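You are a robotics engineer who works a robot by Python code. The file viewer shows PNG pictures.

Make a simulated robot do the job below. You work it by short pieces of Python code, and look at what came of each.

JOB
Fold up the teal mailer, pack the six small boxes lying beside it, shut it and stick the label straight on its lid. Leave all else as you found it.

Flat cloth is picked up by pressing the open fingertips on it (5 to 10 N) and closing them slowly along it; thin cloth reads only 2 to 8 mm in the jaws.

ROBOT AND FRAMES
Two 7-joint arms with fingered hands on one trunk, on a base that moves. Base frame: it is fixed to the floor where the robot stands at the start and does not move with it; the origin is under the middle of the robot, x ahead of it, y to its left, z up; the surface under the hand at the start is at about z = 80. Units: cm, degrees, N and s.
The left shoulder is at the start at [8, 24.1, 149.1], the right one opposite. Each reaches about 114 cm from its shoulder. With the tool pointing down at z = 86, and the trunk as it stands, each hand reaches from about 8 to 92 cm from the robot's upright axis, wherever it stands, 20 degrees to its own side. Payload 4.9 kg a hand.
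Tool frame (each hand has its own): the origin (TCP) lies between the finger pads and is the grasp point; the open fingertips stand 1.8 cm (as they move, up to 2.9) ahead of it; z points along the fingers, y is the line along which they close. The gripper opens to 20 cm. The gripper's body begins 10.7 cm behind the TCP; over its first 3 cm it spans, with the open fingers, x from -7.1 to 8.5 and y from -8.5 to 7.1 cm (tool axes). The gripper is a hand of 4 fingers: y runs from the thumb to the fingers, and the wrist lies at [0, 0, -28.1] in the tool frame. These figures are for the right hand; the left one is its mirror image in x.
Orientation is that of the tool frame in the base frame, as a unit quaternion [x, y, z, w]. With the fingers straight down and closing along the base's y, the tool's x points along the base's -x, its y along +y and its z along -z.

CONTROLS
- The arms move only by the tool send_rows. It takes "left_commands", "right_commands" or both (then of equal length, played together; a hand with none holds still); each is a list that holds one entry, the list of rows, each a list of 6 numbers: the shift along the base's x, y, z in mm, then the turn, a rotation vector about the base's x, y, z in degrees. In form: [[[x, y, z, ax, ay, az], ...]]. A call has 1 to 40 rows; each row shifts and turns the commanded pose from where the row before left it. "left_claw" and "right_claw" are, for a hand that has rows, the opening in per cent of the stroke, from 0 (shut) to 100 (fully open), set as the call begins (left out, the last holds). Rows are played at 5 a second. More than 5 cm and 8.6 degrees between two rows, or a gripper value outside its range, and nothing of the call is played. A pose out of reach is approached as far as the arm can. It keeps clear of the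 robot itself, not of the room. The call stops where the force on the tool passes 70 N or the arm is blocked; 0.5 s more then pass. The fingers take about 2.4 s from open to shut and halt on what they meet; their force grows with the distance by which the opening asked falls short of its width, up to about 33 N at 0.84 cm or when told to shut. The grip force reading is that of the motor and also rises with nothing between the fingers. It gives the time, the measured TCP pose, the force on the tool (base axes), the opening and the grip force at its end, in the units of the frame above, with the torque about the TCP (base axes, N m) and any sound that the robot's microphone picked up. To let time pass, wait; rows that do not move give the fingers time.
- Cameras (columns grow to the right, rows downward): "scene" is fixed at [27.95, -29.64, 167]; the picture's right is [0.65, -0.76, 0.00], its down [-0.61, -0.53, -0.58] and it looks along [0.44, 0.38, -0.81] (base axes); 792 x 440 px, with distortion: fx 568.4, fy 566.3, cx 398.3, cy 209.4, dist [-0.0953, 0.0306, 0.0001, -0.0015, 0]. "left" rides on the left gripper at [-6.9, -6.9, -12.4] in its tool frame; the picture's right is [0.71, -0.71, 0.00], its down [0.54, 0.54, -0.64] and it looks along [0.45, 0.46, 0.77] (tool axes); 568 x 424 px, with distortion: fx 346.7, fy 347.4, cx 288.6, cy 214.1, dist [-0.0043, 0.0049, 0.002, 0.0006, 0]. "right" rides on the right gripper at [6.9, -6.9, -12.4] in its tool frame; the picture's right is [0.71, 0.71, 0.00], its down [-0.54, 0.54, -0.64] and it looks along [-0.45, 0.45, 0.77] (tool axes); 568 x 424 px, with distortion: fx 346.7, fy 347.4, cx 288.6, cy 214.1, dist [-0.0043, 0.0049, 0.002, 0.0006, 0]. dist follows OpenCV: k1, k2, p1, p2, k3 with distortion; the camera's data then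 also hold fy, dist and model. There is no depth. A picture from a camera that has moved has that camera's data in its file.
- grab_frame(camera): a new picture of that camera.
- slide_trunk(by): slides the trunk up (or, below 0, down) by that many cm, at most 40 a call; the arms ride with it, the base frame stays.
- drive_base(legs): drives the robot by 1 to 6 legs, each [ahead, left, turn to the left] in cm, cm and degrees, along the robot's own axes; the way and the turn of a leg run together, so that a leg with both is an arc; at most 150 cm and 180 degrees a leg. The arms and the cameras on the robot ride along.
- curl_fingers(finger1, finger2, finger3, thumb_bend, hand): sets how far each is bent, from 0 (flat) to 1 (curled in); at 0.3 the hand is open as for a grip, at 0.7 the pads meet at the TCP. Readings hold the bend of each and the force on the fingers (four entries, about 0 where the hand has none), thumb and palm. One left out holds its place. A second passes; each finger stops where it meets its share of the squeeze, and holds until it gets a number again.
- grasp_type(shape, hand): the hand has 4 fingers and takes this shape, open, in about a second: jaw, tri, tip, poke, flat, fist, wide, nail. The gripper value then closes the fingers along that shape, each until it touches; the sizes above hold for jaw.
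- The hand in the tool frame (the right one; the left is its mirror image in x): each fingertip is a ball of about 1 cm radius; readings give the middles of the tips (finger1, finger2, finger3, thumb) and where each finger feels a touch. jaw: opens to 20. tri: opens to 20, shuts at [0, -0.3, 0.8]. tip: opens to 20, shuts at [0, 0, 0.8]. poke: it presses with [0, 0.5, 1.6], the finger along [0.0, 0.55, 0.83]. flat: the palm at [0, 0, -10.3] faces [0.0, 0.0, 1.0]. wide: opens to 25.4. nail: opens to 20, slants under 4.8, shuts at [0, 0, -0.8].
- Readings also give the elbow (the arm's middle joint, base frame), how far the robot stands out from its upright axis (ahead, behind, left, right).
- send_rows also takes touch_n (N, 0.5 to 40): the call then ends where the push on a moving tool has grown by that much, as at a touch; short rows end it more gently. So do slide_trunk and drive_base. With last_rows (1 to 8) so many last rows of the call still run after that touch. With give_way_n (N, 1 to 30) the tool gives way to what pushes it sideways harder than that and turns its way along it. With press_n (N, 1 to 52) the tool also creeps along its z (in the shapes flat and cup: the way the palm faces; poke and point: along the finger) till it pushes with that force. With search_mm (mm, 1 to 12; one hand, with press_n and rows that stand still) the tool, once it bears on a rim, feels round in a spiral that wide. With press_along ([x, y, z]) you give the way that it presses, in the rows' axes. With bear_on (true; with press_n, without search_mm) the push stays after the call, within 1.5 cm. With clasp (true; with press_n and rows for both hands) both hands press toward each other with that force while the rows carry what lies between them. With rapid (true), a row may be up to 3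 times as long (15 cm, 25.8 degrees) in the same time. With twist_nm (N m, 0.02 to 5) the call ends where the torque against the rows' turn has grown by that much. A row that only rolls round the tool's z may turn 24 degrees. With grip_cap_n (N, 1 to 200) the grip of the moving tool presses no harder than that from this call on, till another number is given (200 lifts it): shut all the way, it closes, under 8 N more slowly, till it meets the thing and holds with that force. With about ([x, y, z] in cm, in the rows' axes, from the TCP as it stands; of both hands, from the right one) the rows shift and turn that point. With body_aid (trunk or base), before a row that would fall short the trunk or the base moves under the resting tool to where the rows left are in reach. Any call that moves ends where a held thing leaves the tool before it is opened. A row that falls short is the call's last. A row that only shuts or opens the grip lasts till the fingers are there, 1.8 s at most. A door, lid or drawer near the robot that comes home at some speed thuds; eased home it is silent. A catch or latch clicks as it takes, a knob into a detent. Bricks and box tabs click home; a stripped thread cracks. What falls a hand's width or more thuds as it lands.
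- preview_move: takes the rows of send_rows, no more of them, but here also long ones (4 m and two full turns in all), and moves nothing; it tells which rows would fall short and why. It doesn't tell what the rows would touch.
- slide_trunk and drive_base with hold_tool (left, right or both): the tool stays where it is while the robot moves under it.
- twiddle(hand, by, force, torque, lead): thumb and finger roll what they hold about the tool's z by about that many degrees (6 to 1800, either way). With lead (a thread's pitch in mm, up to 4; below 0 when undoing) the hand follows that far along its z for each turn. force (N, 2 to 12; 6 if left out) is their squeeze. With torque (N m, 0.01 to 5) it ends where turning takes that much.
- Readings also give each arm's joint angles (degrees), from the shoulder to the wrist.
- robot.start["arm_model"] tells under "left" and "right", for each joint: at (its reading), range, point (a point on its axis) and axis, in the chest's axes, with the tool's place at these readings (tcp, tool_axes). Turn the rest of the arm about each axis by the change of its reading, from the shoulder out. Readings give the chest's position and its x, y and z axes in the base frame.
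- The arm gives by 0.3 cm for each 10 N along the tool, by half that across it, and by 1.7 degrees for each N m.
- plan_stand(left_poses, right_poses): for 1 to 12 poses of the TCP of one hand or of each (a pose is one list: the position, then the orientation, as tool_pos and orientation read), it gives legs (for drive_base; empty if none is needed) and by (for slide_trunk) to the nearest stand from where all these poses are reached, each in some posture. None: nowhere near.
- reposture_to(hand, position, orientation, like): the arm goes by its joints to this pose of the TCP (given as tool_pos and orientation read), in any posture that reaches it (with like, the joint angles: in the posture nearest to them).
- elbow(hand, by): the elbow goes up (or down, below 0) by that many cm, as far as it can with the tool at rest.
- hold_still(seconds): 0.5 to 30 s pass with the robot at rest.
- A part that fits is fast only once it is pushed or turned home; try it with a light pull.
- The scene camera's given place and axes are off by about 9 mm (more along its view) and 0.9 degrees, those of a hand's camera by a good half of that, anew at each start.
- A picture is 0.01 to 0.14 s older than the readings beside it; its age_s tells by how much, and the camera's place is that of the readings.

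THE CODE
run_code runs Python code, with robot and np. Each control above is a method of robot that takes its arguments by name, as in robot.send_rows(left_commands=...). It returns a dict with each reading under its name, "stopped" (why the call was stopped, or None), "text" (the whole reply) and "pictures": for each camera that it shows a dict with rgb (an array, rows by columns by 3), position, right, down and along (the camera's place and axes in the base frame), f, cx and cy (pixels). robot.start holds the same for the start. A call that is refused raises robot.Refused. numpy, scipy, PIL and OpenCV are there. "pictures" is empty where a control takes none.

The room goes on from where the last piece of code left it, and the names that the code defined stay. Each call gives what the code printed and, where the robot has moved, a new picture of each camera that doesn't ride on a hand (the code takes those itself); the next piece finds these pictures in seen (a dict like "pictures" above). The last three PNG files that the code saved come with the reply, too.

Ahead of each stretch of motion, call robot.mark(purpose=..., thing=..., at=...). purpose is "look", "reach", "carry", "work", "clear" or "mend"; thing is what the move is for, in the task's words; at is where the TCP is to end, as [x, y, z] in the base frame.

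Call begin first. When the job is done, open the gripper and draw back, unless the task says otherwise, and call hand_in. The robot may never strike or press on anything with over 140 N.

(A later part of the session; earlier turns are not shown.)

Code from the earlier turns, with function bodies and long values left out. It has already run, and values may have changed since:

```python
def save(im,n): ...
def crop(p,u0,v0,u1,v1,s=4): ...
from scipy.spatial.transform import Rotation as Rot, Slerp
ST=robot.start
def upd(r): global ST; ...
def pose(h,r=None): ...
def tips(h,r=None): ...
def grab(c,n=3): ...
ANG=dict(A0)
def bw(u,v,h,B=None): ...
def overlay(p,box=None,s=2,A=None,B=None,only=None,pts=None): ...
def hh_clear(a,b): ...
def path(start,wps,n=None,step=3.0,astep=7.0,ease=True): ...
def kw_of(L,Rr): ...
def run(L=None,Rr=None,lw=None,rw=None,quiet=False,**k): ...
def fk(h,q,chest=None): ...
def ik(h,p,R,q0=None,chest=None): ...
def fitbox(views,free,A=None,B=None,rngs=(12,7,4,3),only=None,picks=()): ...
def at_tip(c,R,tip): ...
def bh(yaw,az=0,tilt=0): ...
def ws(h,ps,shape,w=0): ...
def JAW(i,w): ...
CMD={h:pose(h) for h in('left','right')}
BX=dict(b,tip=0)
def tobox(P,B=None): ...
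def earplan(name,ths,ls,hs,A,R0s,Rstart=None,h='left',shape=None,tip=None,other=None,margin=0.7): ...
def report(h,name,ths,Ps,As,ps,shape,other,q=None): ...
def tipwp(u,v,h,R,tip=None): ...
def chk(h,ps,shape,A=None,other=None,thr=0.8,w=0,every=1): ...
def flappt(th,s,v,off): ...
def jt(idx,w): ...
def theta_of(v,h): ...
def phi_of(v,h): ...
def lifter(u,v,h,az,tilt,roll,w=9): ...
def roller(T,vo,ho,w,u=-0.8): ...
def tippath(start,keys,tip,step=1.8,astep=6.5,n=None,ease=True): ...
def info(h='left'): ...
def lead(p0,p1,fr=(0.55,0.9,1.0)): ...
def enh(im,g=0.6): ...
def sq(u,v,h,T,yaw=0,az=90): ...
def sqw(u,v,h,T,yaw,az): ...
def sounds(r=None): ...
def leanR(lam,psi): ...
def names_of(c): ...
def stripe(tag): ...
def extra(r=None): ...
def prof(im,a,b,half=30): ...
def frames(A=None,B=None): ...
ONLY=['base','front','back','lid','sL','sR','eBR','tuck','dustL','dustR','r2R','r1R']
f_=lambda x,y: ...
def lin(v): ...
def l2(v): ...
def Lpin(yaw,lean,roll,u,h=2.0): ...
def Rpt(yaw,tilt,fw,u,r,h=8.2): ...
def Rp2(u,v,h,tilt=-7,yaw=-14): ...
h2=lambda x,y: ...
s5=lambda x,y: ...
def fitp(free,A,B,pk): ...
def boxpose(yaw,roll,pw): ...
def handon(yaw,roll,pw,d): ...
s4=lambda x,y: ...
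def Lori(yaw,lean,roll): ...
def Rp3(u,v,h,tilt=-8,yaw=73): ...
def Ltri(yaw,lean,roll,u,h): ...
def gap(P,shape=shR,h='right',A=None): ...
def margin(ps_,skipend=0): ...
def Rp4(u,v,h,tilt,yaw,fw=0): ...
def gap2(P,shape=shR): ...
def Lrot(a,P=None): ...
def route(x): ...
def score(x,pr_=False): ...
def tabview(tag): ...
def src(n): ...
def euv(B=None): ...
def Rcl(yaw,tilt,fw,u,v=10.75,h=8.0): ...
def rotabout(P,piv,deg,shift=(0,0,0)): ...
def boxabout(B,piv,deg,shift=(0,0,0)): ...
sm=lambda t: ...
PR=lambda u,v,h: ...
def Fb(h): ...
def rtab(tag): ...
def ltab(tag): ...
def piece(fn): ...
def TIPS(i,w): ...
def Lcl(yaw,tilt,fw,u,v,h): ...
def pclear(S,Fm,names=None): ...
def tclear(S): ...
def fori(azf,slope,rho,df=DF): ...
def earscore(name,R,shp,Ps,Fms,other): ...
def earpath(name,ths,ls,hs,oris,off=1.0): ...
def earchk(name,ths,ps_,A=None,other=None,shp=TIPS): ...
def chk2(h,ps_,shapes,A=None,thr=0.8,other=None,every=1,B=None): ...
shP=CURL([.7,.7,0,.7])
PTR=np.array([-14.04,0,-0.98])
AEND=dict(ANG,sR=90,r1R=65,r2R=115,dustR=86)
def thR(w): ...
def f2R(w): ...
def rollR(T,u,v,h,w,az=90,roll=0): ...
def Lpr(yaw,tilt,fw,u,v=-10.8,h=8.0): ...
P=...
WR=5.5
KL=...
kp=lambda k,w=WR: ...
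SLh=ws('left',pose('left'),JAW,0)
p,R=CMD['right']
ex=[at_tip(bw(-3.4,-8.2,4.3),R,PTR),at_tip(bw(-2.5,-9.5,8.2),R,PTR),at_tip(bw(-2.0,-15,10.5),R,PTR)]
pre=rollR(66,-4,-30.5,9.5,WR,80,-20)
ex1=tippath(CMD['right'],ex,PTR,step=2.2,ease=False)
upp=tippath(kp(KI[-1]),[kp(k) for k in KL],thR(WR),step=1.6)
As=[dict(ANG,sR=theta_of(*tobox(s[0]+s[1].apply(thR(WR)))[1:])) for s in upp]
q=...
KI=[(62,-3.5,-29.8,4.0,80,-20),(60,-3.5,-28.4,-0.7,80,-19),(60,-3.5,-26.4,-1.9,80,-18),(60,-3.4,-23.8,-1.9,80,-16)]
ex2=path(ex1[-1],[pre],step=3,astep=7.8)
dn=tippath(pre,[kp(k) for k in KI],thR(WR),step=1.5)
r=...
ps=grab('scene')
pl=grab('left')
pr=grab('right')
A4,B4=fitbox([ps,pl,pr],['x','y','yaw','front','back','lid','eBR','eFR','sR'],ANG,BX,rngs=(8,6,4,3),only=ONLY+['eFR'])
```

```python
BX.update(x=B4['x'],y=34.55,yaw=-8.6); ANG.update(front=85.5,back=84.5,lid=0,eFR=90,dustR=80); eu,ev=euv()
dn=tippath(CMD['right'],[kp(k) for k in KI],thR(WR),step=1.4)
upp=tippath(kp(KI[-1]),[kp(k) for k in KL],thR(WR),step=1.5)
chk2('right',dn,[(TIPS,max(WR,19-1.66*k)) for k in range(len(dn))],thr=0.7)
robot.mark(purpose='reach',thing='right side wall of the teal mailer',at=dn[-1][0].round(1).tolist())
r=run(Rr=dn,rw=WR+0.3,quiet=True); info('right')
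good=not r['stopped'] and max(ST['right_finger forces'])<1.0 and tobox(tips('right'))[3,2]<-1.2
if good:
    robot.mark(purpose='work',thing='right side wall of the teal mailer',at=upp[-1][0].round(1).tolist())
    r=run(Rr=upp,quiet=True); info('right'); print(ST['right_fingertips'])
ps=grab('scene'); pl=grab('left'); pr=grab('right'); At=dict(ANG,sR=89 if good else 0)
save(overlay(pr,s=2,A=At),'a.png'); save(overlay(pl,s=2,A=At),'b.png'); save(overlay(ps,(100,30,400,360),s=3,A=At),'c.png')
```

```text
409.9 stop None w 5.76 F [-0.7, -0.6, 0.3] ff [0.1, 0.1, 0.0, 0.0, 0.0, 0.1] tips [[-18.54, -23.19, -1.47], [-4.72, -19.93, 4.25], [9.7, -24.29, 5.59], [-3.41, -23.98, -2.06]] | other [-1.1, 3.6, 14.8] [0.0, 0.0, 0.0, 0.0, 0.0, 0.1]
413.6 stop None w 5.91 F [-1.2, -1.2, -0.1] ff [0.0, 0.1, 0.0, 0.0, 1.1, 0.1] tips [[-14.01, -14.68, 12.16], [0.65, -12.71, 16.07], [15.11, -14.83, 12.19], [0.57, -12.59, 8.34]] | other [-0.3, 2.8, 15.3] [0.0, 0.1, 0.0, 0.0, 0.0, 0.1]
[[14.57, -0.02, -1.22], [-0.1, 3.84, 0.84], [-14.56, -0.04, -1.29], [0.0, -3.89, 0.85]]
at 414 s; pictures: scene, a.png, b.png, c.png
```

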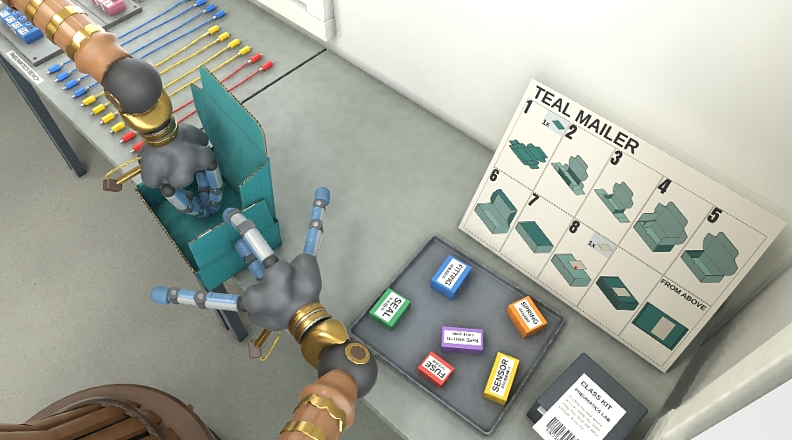

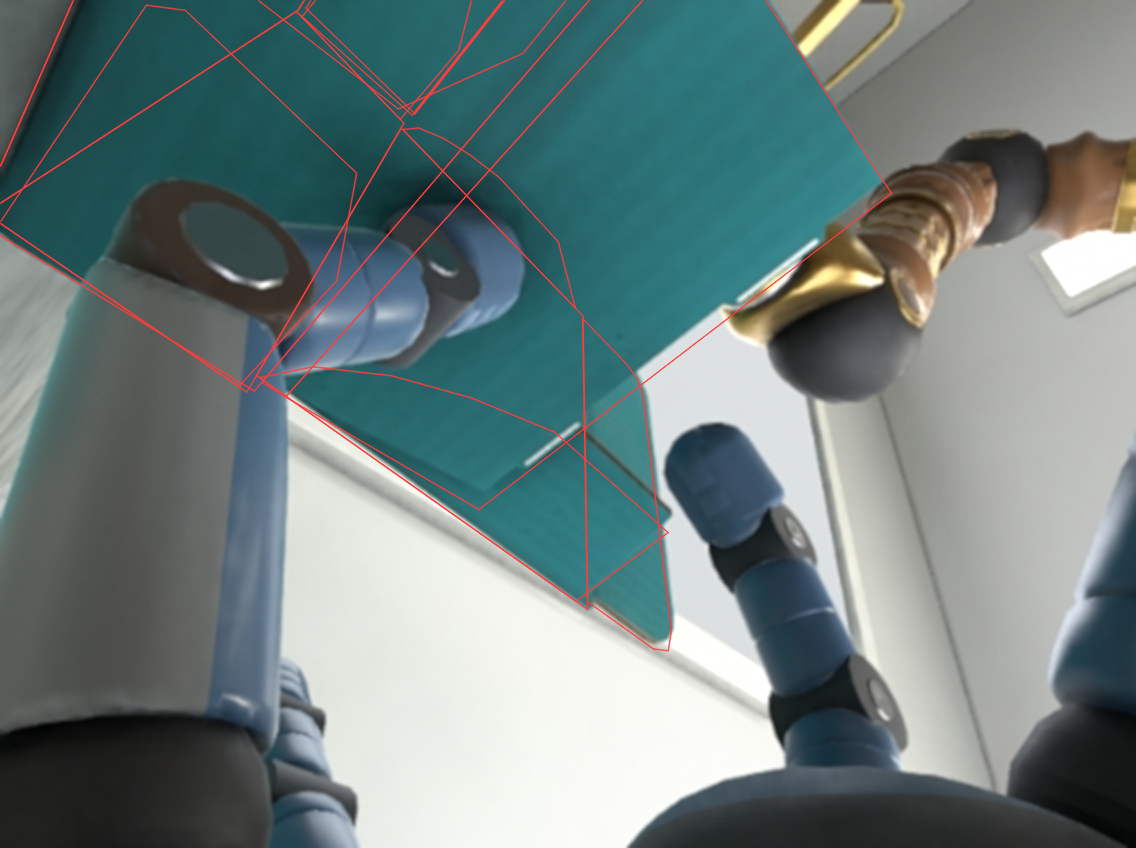

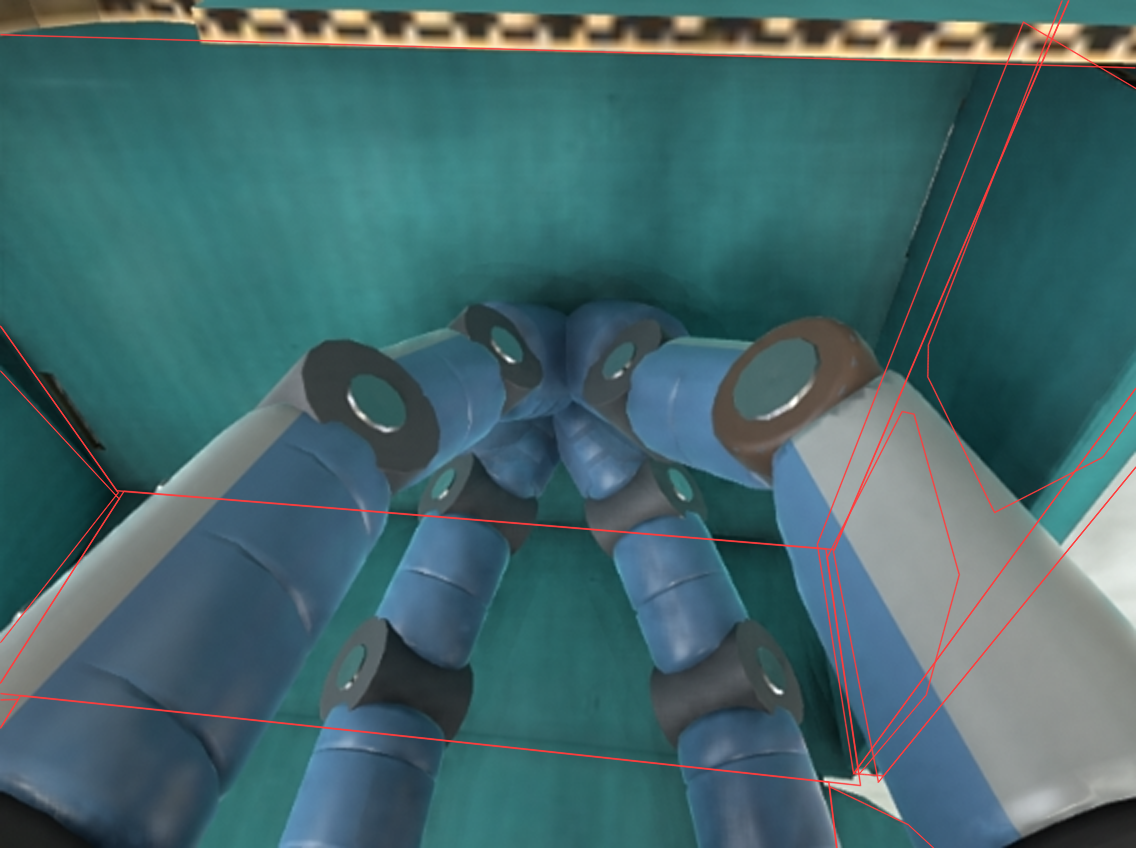

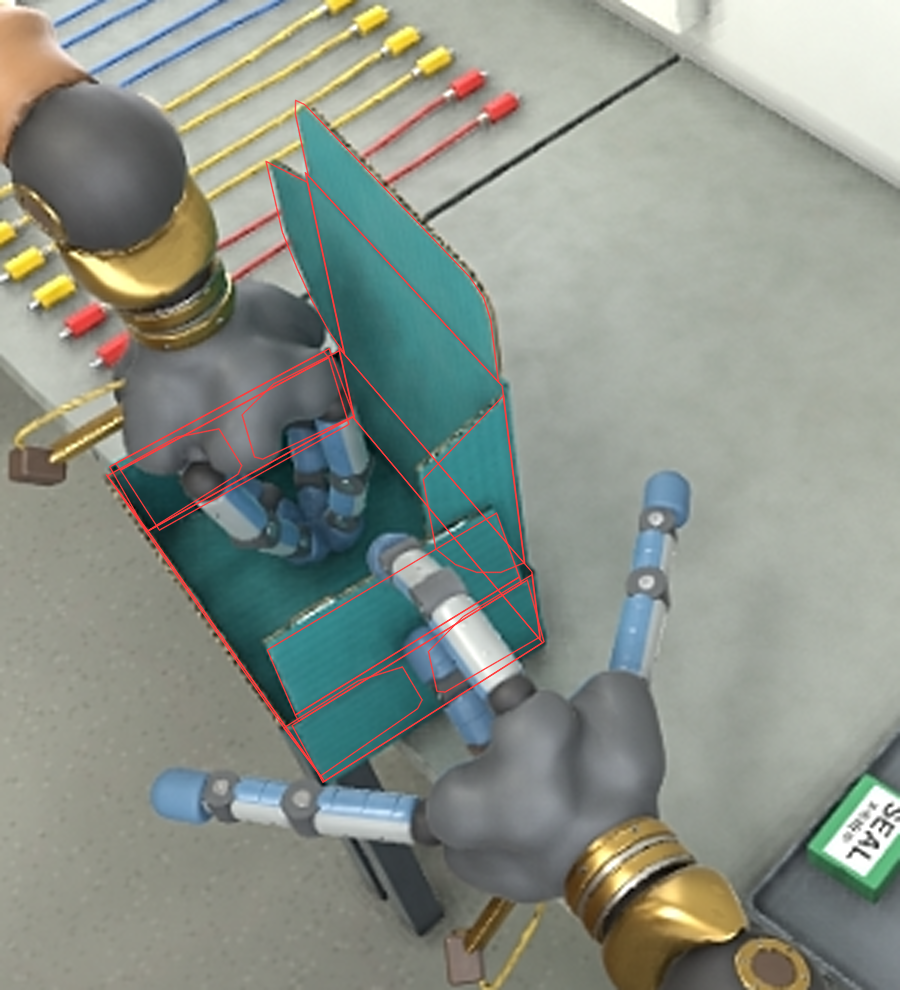

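```python
WR=5.75
KRo=[(90,0.9,-12.75,6.5,90,0),(89,1.0,-12.8,4.8,90,0),(80,1.0,-12.8,4.6,90,0),(68,1.0,-12.78,4.3,90,0),(56,1.0,-12.75,4.0,90,0),(46,1.0,-12.7,3.6,90,0),(37,1.0,-12.65,3.1,90,0),(30,1.0,-12.6,2.5,90,0)]
ro=tippath(CMD['right'],[kp(k,WR) for k in KRo[:5]],thR(WR),step=1.0,astep=5); print(len(ro))
def Aof(s,w):
    I=tobox(s[0]+s[1].apply(f2R(w))); r1,r2=phi_of(I[1],I[2]); f=r1+r2; return dict(ANG,sR=90,r1R=min(f/2,70),r2R=f-min(f/2,70))
ro_all=tippath(CMD['right'],[kp(k,WR) for k in KRo],thR(WR),step=1.0,astep=5)
chk2('right',ro_all,[(TIPS,WR)]*len(ro_all),A=[Aof(s,WR) for s in ro_all],thr=0.8,other=ws('left',pose('left'),JAW,0),every=2)
r=robot.preview_move(**kw_of(None,ro_all)); print(r['text'][:200])
if 'every row is in reach' in r['text']:
    robot.mark(purpose='work',thing='right inner wall of the teal mailer',at=ro_all[-1][0].round(1).tolist())
    r=run(Rr=ro,quiet=True); info('right'); print(ST['right_fingertips'])
ps=grab('scene'); pl=grab('left'); pr=grab('right'); At=Aof(pose('right'),WR); print(At['r1R'],At['r2R'])
save(overlay(pr,s=2,A=At),'a.png'); save(crop(ps,100,30,400,360,3),'b.png'); save(overlay(ps,(100,30,400,360),s=3,A=At),'c.png')
```

```text
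13
0 [  0.7 -13.5  11.8] {'sR:f4.2': 0.5, 'r1R:f4.2': 0.1, 'r2R:f4.2': -0.0} 
2 [  0.9 -13.6  10. ] {'eBR:f4.2': 0.4, 'sR:f4.2': 0.1, 'r1R:f4.2': 0.2, 'r2R:f2.2': 0.1, 'table:body': -0.2} 
4 [  1.  -13.4   8.7] {'eBR:f4.2': 0.3, 'sR:f4.2': 0.1, 'r2R:f2.2': -0.1, 'table:body': -0.9} 
6 [  1.  -12.8   8.5] {'eBR:f4.2': 0.3, 'sR:f4.2': 0.1, 'r2R:f2.2': -0.2} 
8 [  1.  -12.2   8.3] {'eBR:f4.2': 0.2, 'sR:f4.2': 0.1, 'r2R:f2.2': -0.3} 
10 [  1.  -11.6   7.9] {'eBR:f4.2': 0.2, 'sR:f4.2': 0.1, 'r2R:f2.2': -0.4} 
12 [  1.  -11.    7.4] {'eBR:f4.2': 0.2, 'sR:f4.2': 0.1, 'r2R:f2.2': -0.5} 
14 [  1.  -10.5   6.8] {'eBR:f4.2': 0.2, 'sR:f4.2': 0.0, 'r2R:f2.2': -0.5} 
16 [ 1.  -9.9  5.9] {'dustR:body': 0.8, 'eBR:f4.2': 0.1, 'sR:f4.2': -0.0, 'r2R:f2.2': -0.6} 
18 [ 1.  -9.6  5.1] {'dustR:body': -0.7, 'eBR:f4.2': 0.1, 'sR:f4.2': -0.1, 'r2R:f2.2': -0.5} 
every row is in reach
right fingertips at the last pose, as now bent (base frame): [[35.8, 26.4, 86.2], [50.9, 28.5, 86.3], [64.6, 21.9, 86.3], [49.9, 21.9, 82.5]]
416.7 stop None w 5.7 F [-0.1, -1.4, 3.4] ff [0.0, 3.3, 0.1, 0.0, 0.0, 0.0] tips [[-13.64, -12.35, 8.43], [1.05, -8.62, 10.53], [15.49, -12.61, 8.46], [0.93, -12.87, 4.06]] | other [-0.5, 2.7, 14.7] [0.1, 0.0, 0.0, 0.1, 0.1, 0.0]
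[[14.57, -0.02, -1.22], [-0.09, 3.85, 0.79], [-14.56, -0.04, -1.29], [0.0, -3.89, 0.85]]
24.791345641843996 24.791345641843996
at 417 s; pictures: scene, a.png, b.png, c.png
```

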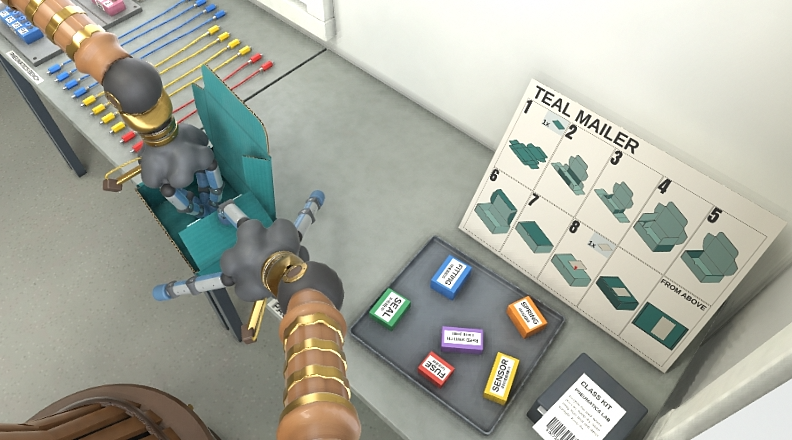

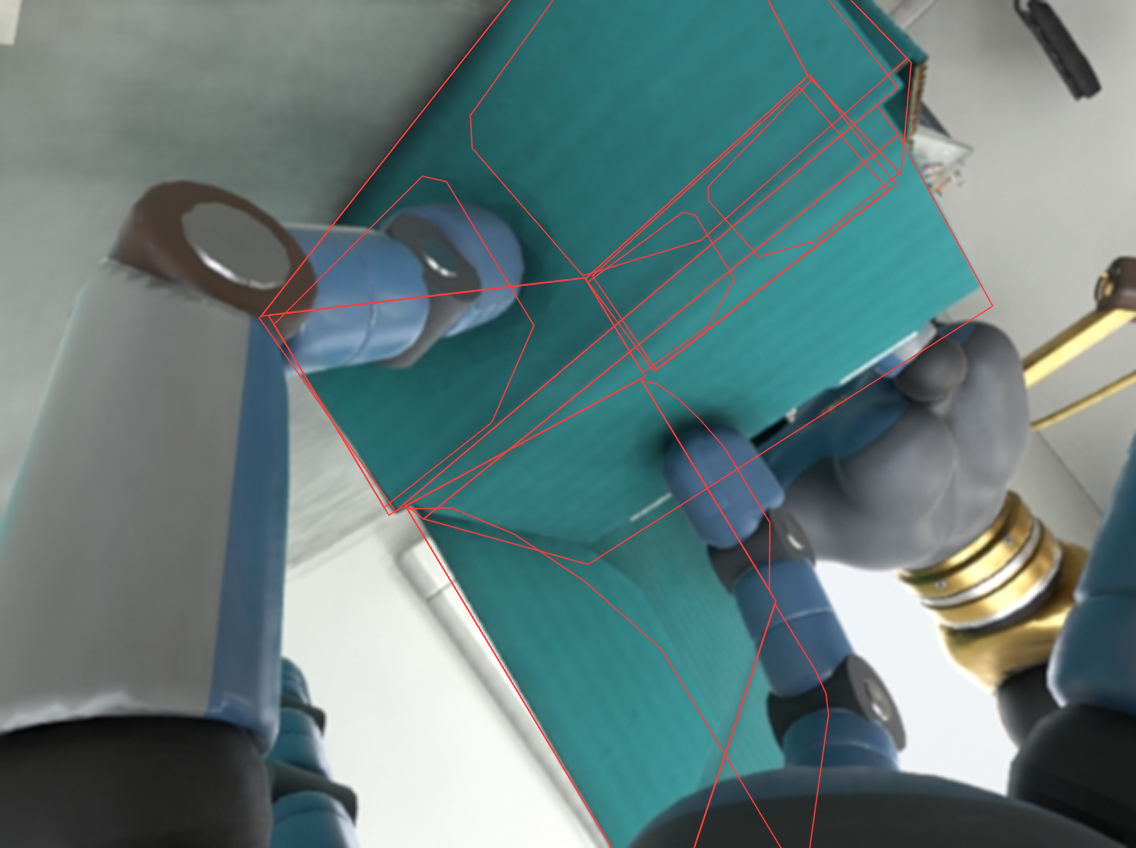

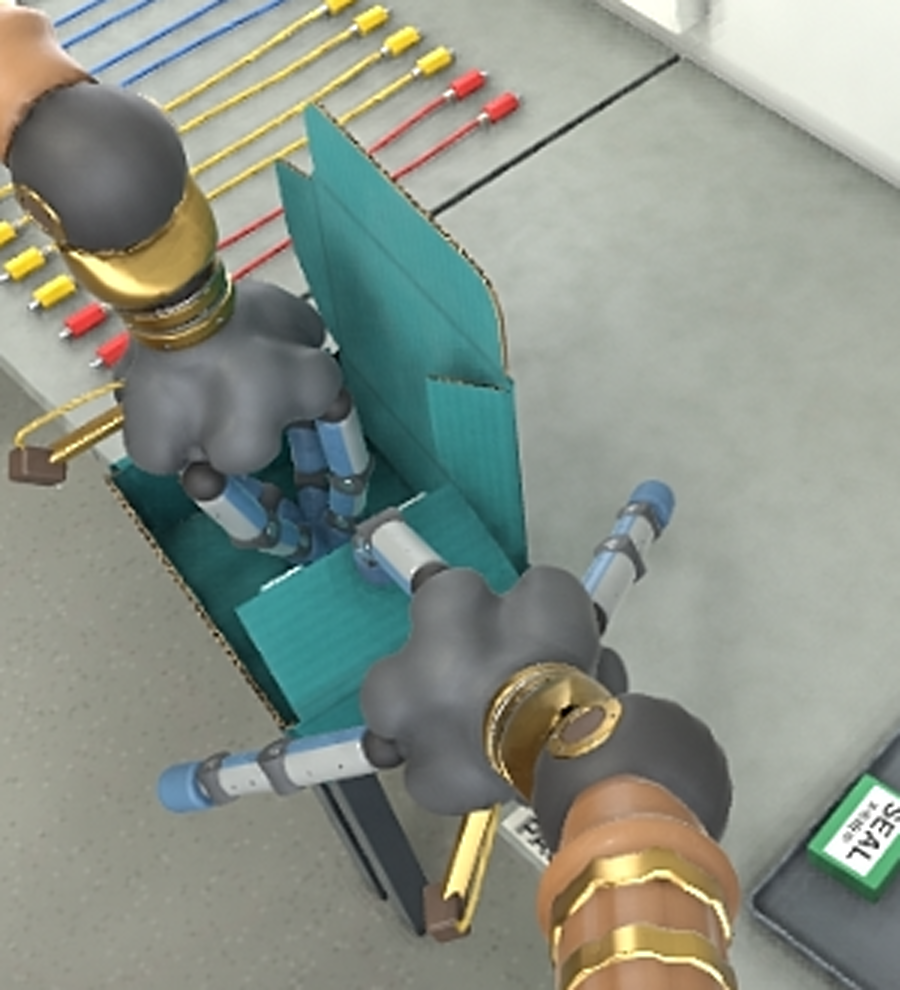

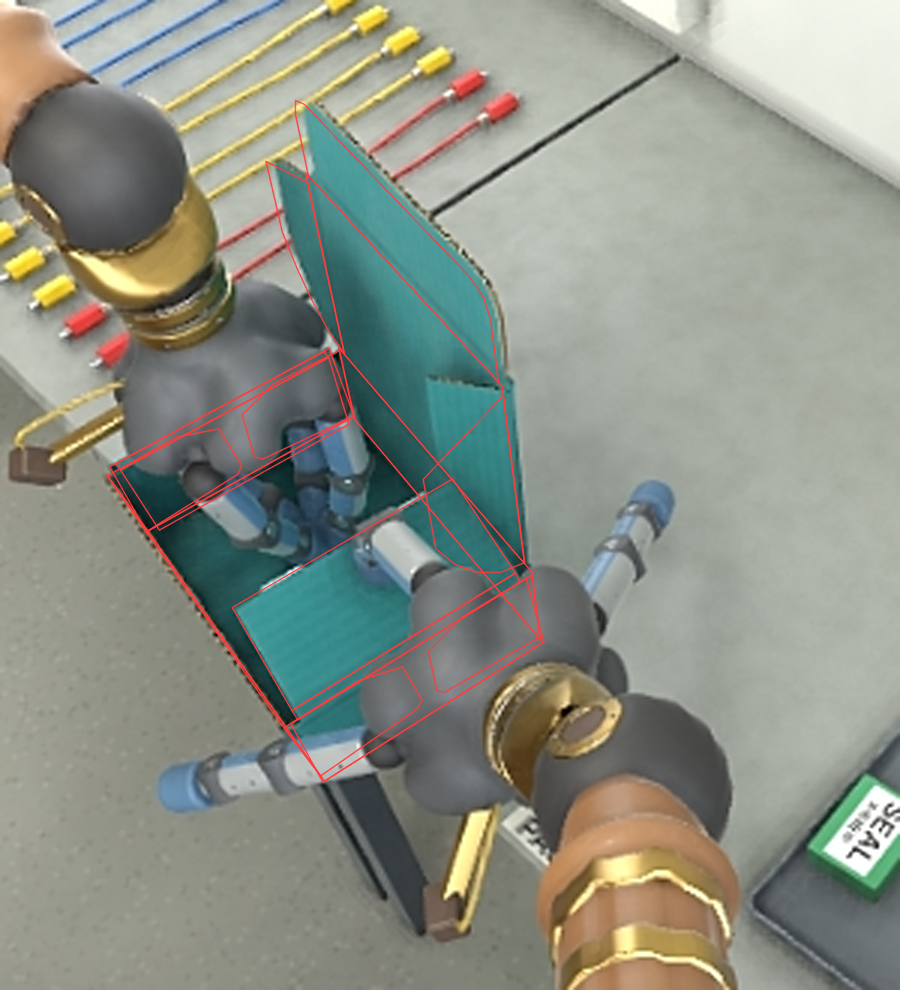

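```python
ro=tippath(CMD['right'],[kp(k,WR) for k in KRo[5:7]]+[rollR(33,1.0,-12.62,2.8,WR)],thR(WR),step=1.0,astep=5)
r=run(Rr=ro,quiet=True); info('right')
if not r['stopped'] and max(ST['right_finger forces'])<9:
    r=run(Rr=lead(CMD['right'],rollR(31,1.0,-12.6,2.4,3.3)),rw=3.3,grip_cap_n=12,quiet=True); info('right'); print(ST['right_fingertips'])
ps=grab('scene'); pl=grab('left'); pr=grab('right'); At=Aof(pose('right'),ST['right_grip_width']); print(At['r1R'],At['r2R'])
save(overlay(pr,s=2,A=At),'a.png'); save(overlay(pl,s=2,A=At),'b.png'); save(crop(ps,100,30,400,360,3),'c.png')
```

```text
419.7 stop None w 5.77 F [-0.1, 0.0, 2.5] ff [0.1, 2.0, 0.0, 0.1, 0.1, 0.0] tips [[-13.77, -10.49, 6.6], [0.83, -6.06, 7.06], [15.35, -10.69, 6.71], [0.79, -12.68, 2.79]] | other [-0.7, 1.9, 16.0] [0.1, 0.1, 0.0, 0.1, 0.1, 0.0]
420.9 stop stopped in row 3 (right hand): the held thing left the tool; the commanded pose is now the measured one w 4.71 F [0.2, 2.9, 0.9] ff [0.0, 3.2, 0.0, 0.0, 0.7, 0.1] tips [[-12.38, -10.55, 4.97], [1.05, -7.2, 5.69], [14.52, -10.62, 5.07], [1.05, -12.57, 2.75]] | other [-1.2, 1.4, 15.3] [0.0, 0.1, 0.0, 0.0, 0.0, 0.0]
[[13.48, 0.05, -0.34], [0.05, 3.27, 0.82], [-13.42, 0.0, -0.37], [0.06, -2.85, 0.56]]
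59.76292081250262 59.76292081250262
at 421 s; pictures: scene, a.png, b.png, c.png
```

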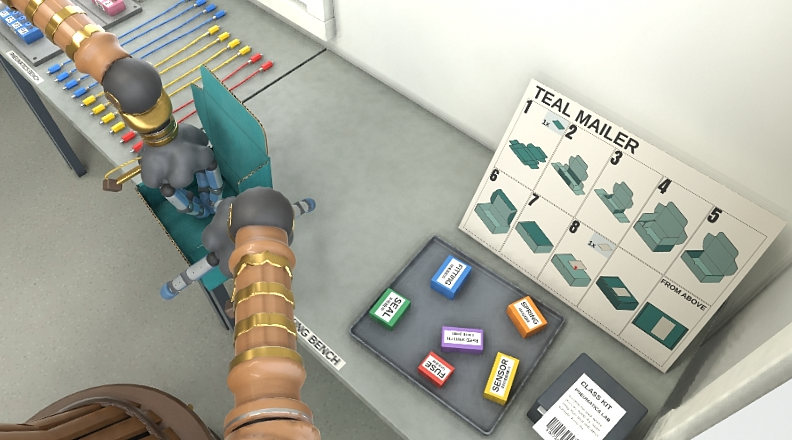

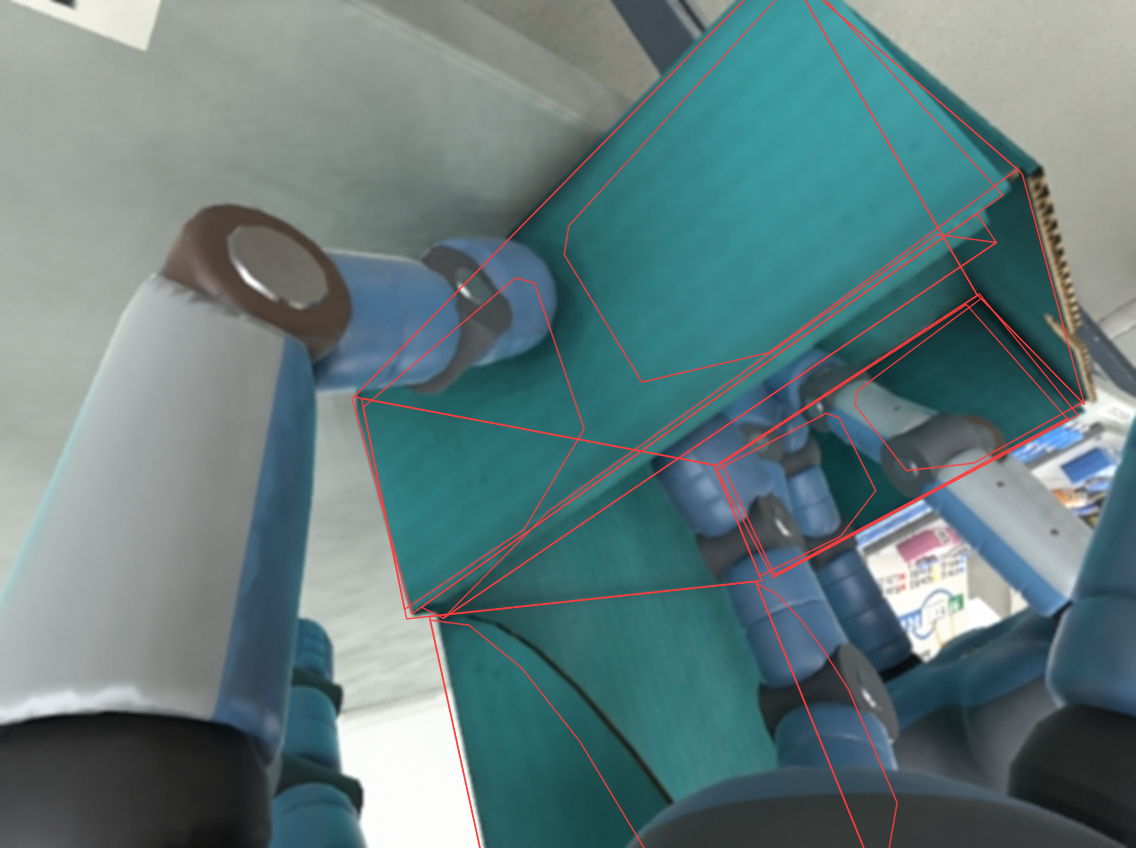

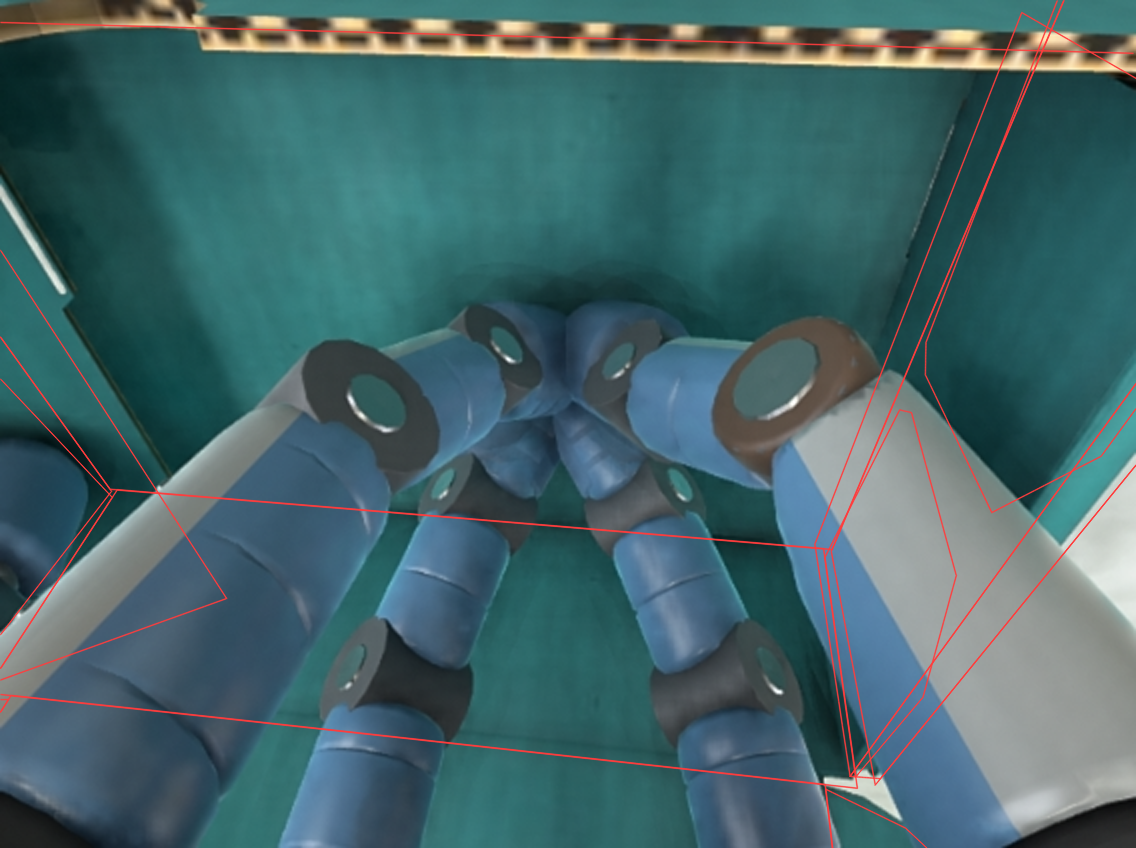

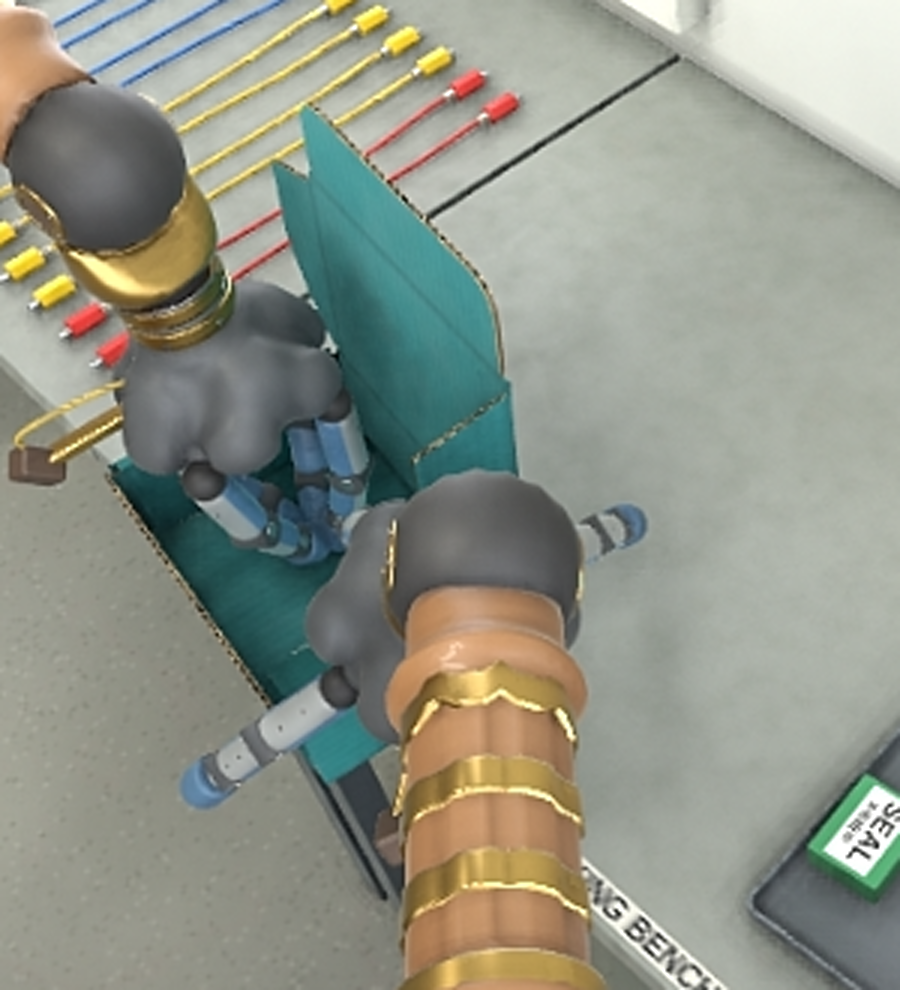

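```python
r=run(Rr=lead(CMD['right'],rollR(29,1.0,-12.55,2.0,2.6)),rw=2.6,quiet=True); info('right'); print(ST['right_fingertips'],ST['right_grasp_force'],ST.get('left_still pressing with'))
if max(ST['right_finger forces'])<12 and ST['right_grip_width']<3.6:
    r=run(Rr=lead(CMD['right'],rollR(27,1.0,-12.5,1.5,0.9),fr=(0.5,0.85,1,1)),rw=0,grip_cap_n=9,quiet=True); info('right'); print(ST['right_fingertips'],ST['right_grasp_force'],ST.get('left_still pressing with'))
ps=grab('scene'); pl=grab('left'); pr=grab('right'); At=dict(AEND)
save(overlay(pr,s=2,A=At),'a.png'); save(overlay(pl,s=2,A=At),'b.png'); save(crop(ps,100,30,400,360,3),'c.png')
```

```text
421.9 stop stopped in row 3 (right hand): the held thing left the tool; the commanded pose is now the measured one w 4.65 F [0.2, 3.0, 2.3] ff [0.0, 3.4, 0.0, 0.0, 0.2, 0.1] tips [[-12.42, -10.61, 4.55], [0.91, -7.64, 5.15], [13.87, -10.77, 4.39], [0.81, -12.62, 2.48]] | other [0.0, 0.6, 14.9] [0.1, 0.1, 0.0, 0.1, 0.0, 0.0]
[[13.24, 0.08, -0.25], [-0.08, 2.99, 0.73], [-13.05, -0.05, -0.2], [0.0, -2.66, 0.52]] 8.0 16
at 422 s; pictures: scene, a.png, b.png, c.png
```

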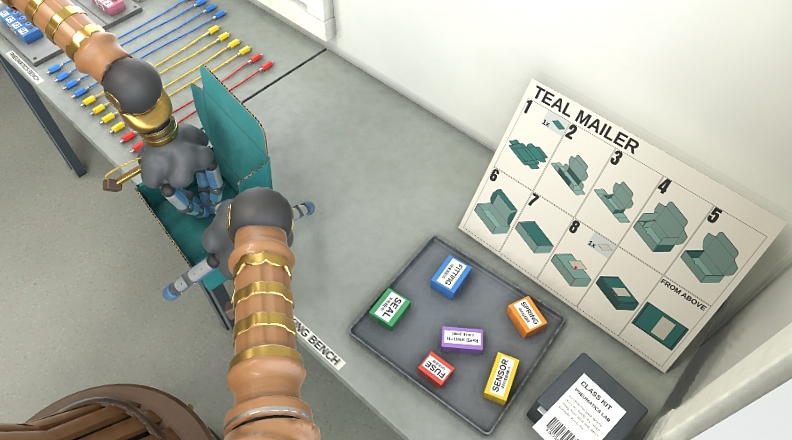

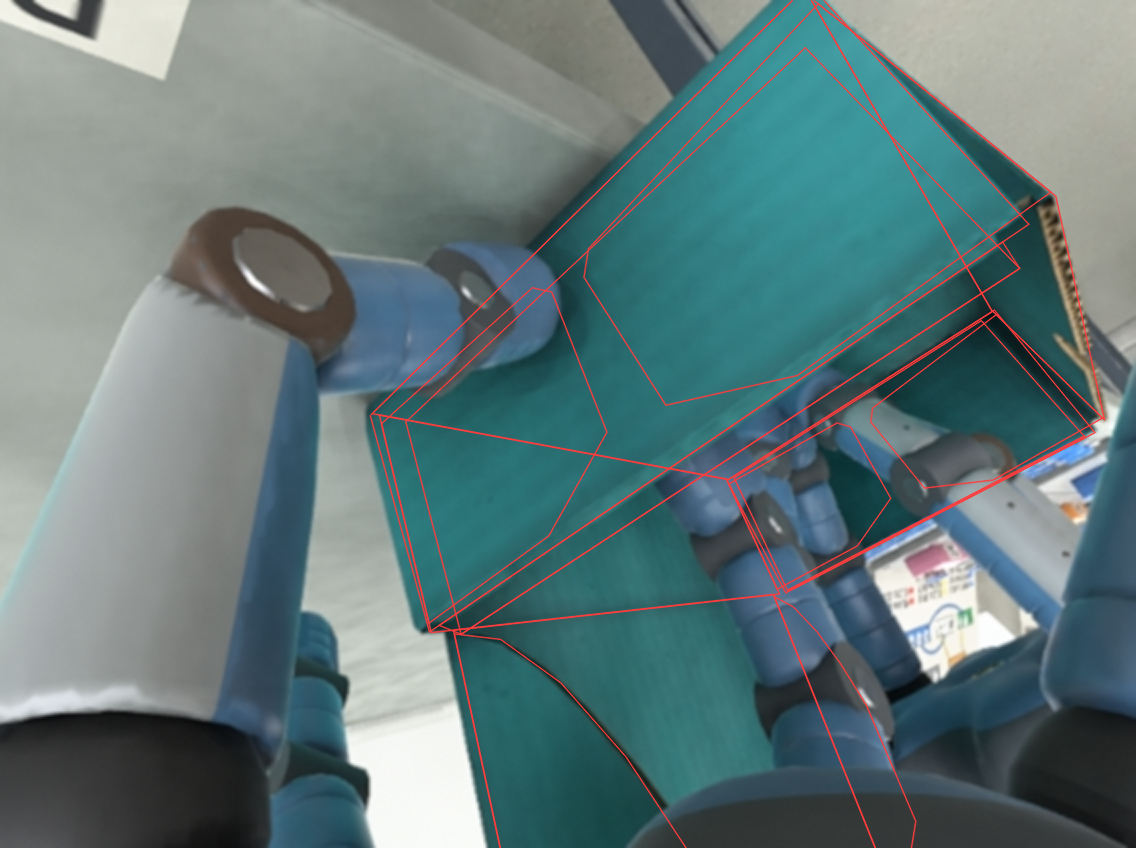

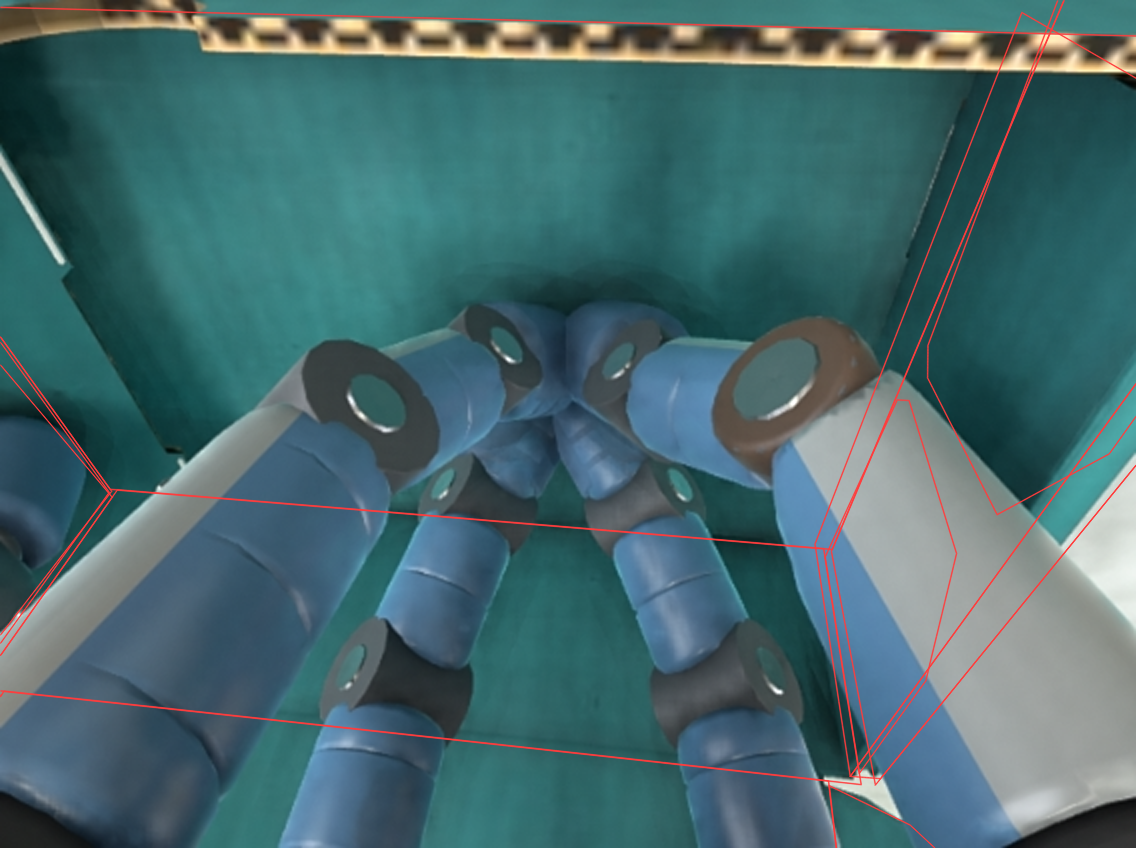

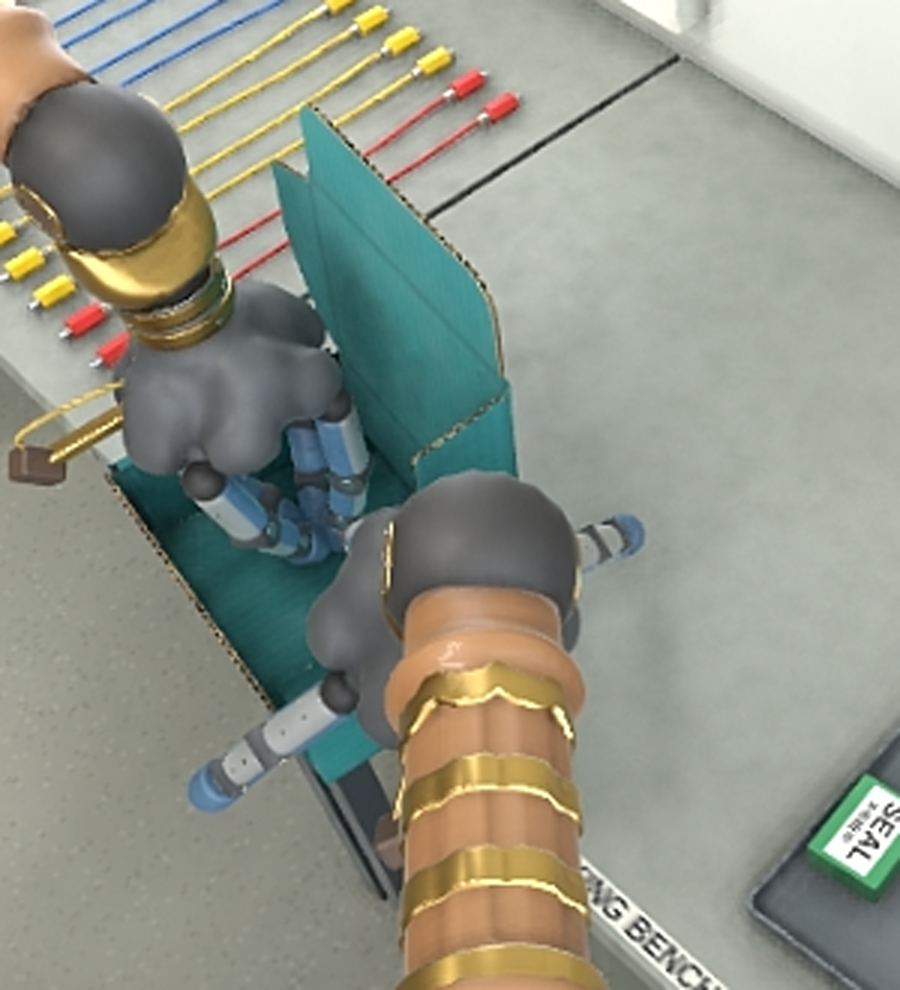

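```python
print(ST.get('right_bend'))
r=upd(robot.curl_fingers(hand='right',finger2=0.72,thumb_bend=0.69)); info('right'); print(ST['right_fingertips'],ST['right_bend'],ST['right_grasp_force'],ST.get('left_still pressing with'))
ps=grab('scene'); pl=grab('left'); pr=grab('right'); At=dict(AEND)
save(overlay(pr,s=2,A=At),'a.png'); save(overlay(pl,s=2,A=At),'b.png')
```

```text
[0.15, 0.62, 0.16, 0.61]
422.9 stop None w 11.47 F [-2.7, -4.4, 4.5] ff [0.0, 3.4, 0.0, 0.0, 8.3, 0.0] tips [[-11.91, -11.19, 4.18], [0.77, -7.91, 4.94], [13.6, -11.25, 4.12], [0.73, -12.51, 2.18]] | other [-0.6, 2.9, 16.0] [0.0, 0.0, 0.1, 0.0, 0.1, 0.0]
[[12.72, -0.04, -0.01], [0.05, 3.22, 0.96], [-12.79, -0.04, 0.01], [0.07, -2.14, 1.06]] [0.18, 0.6, 0.18, 0.67] 5.6 16
at 423 s; pictures: scene, a.png, b.png
```

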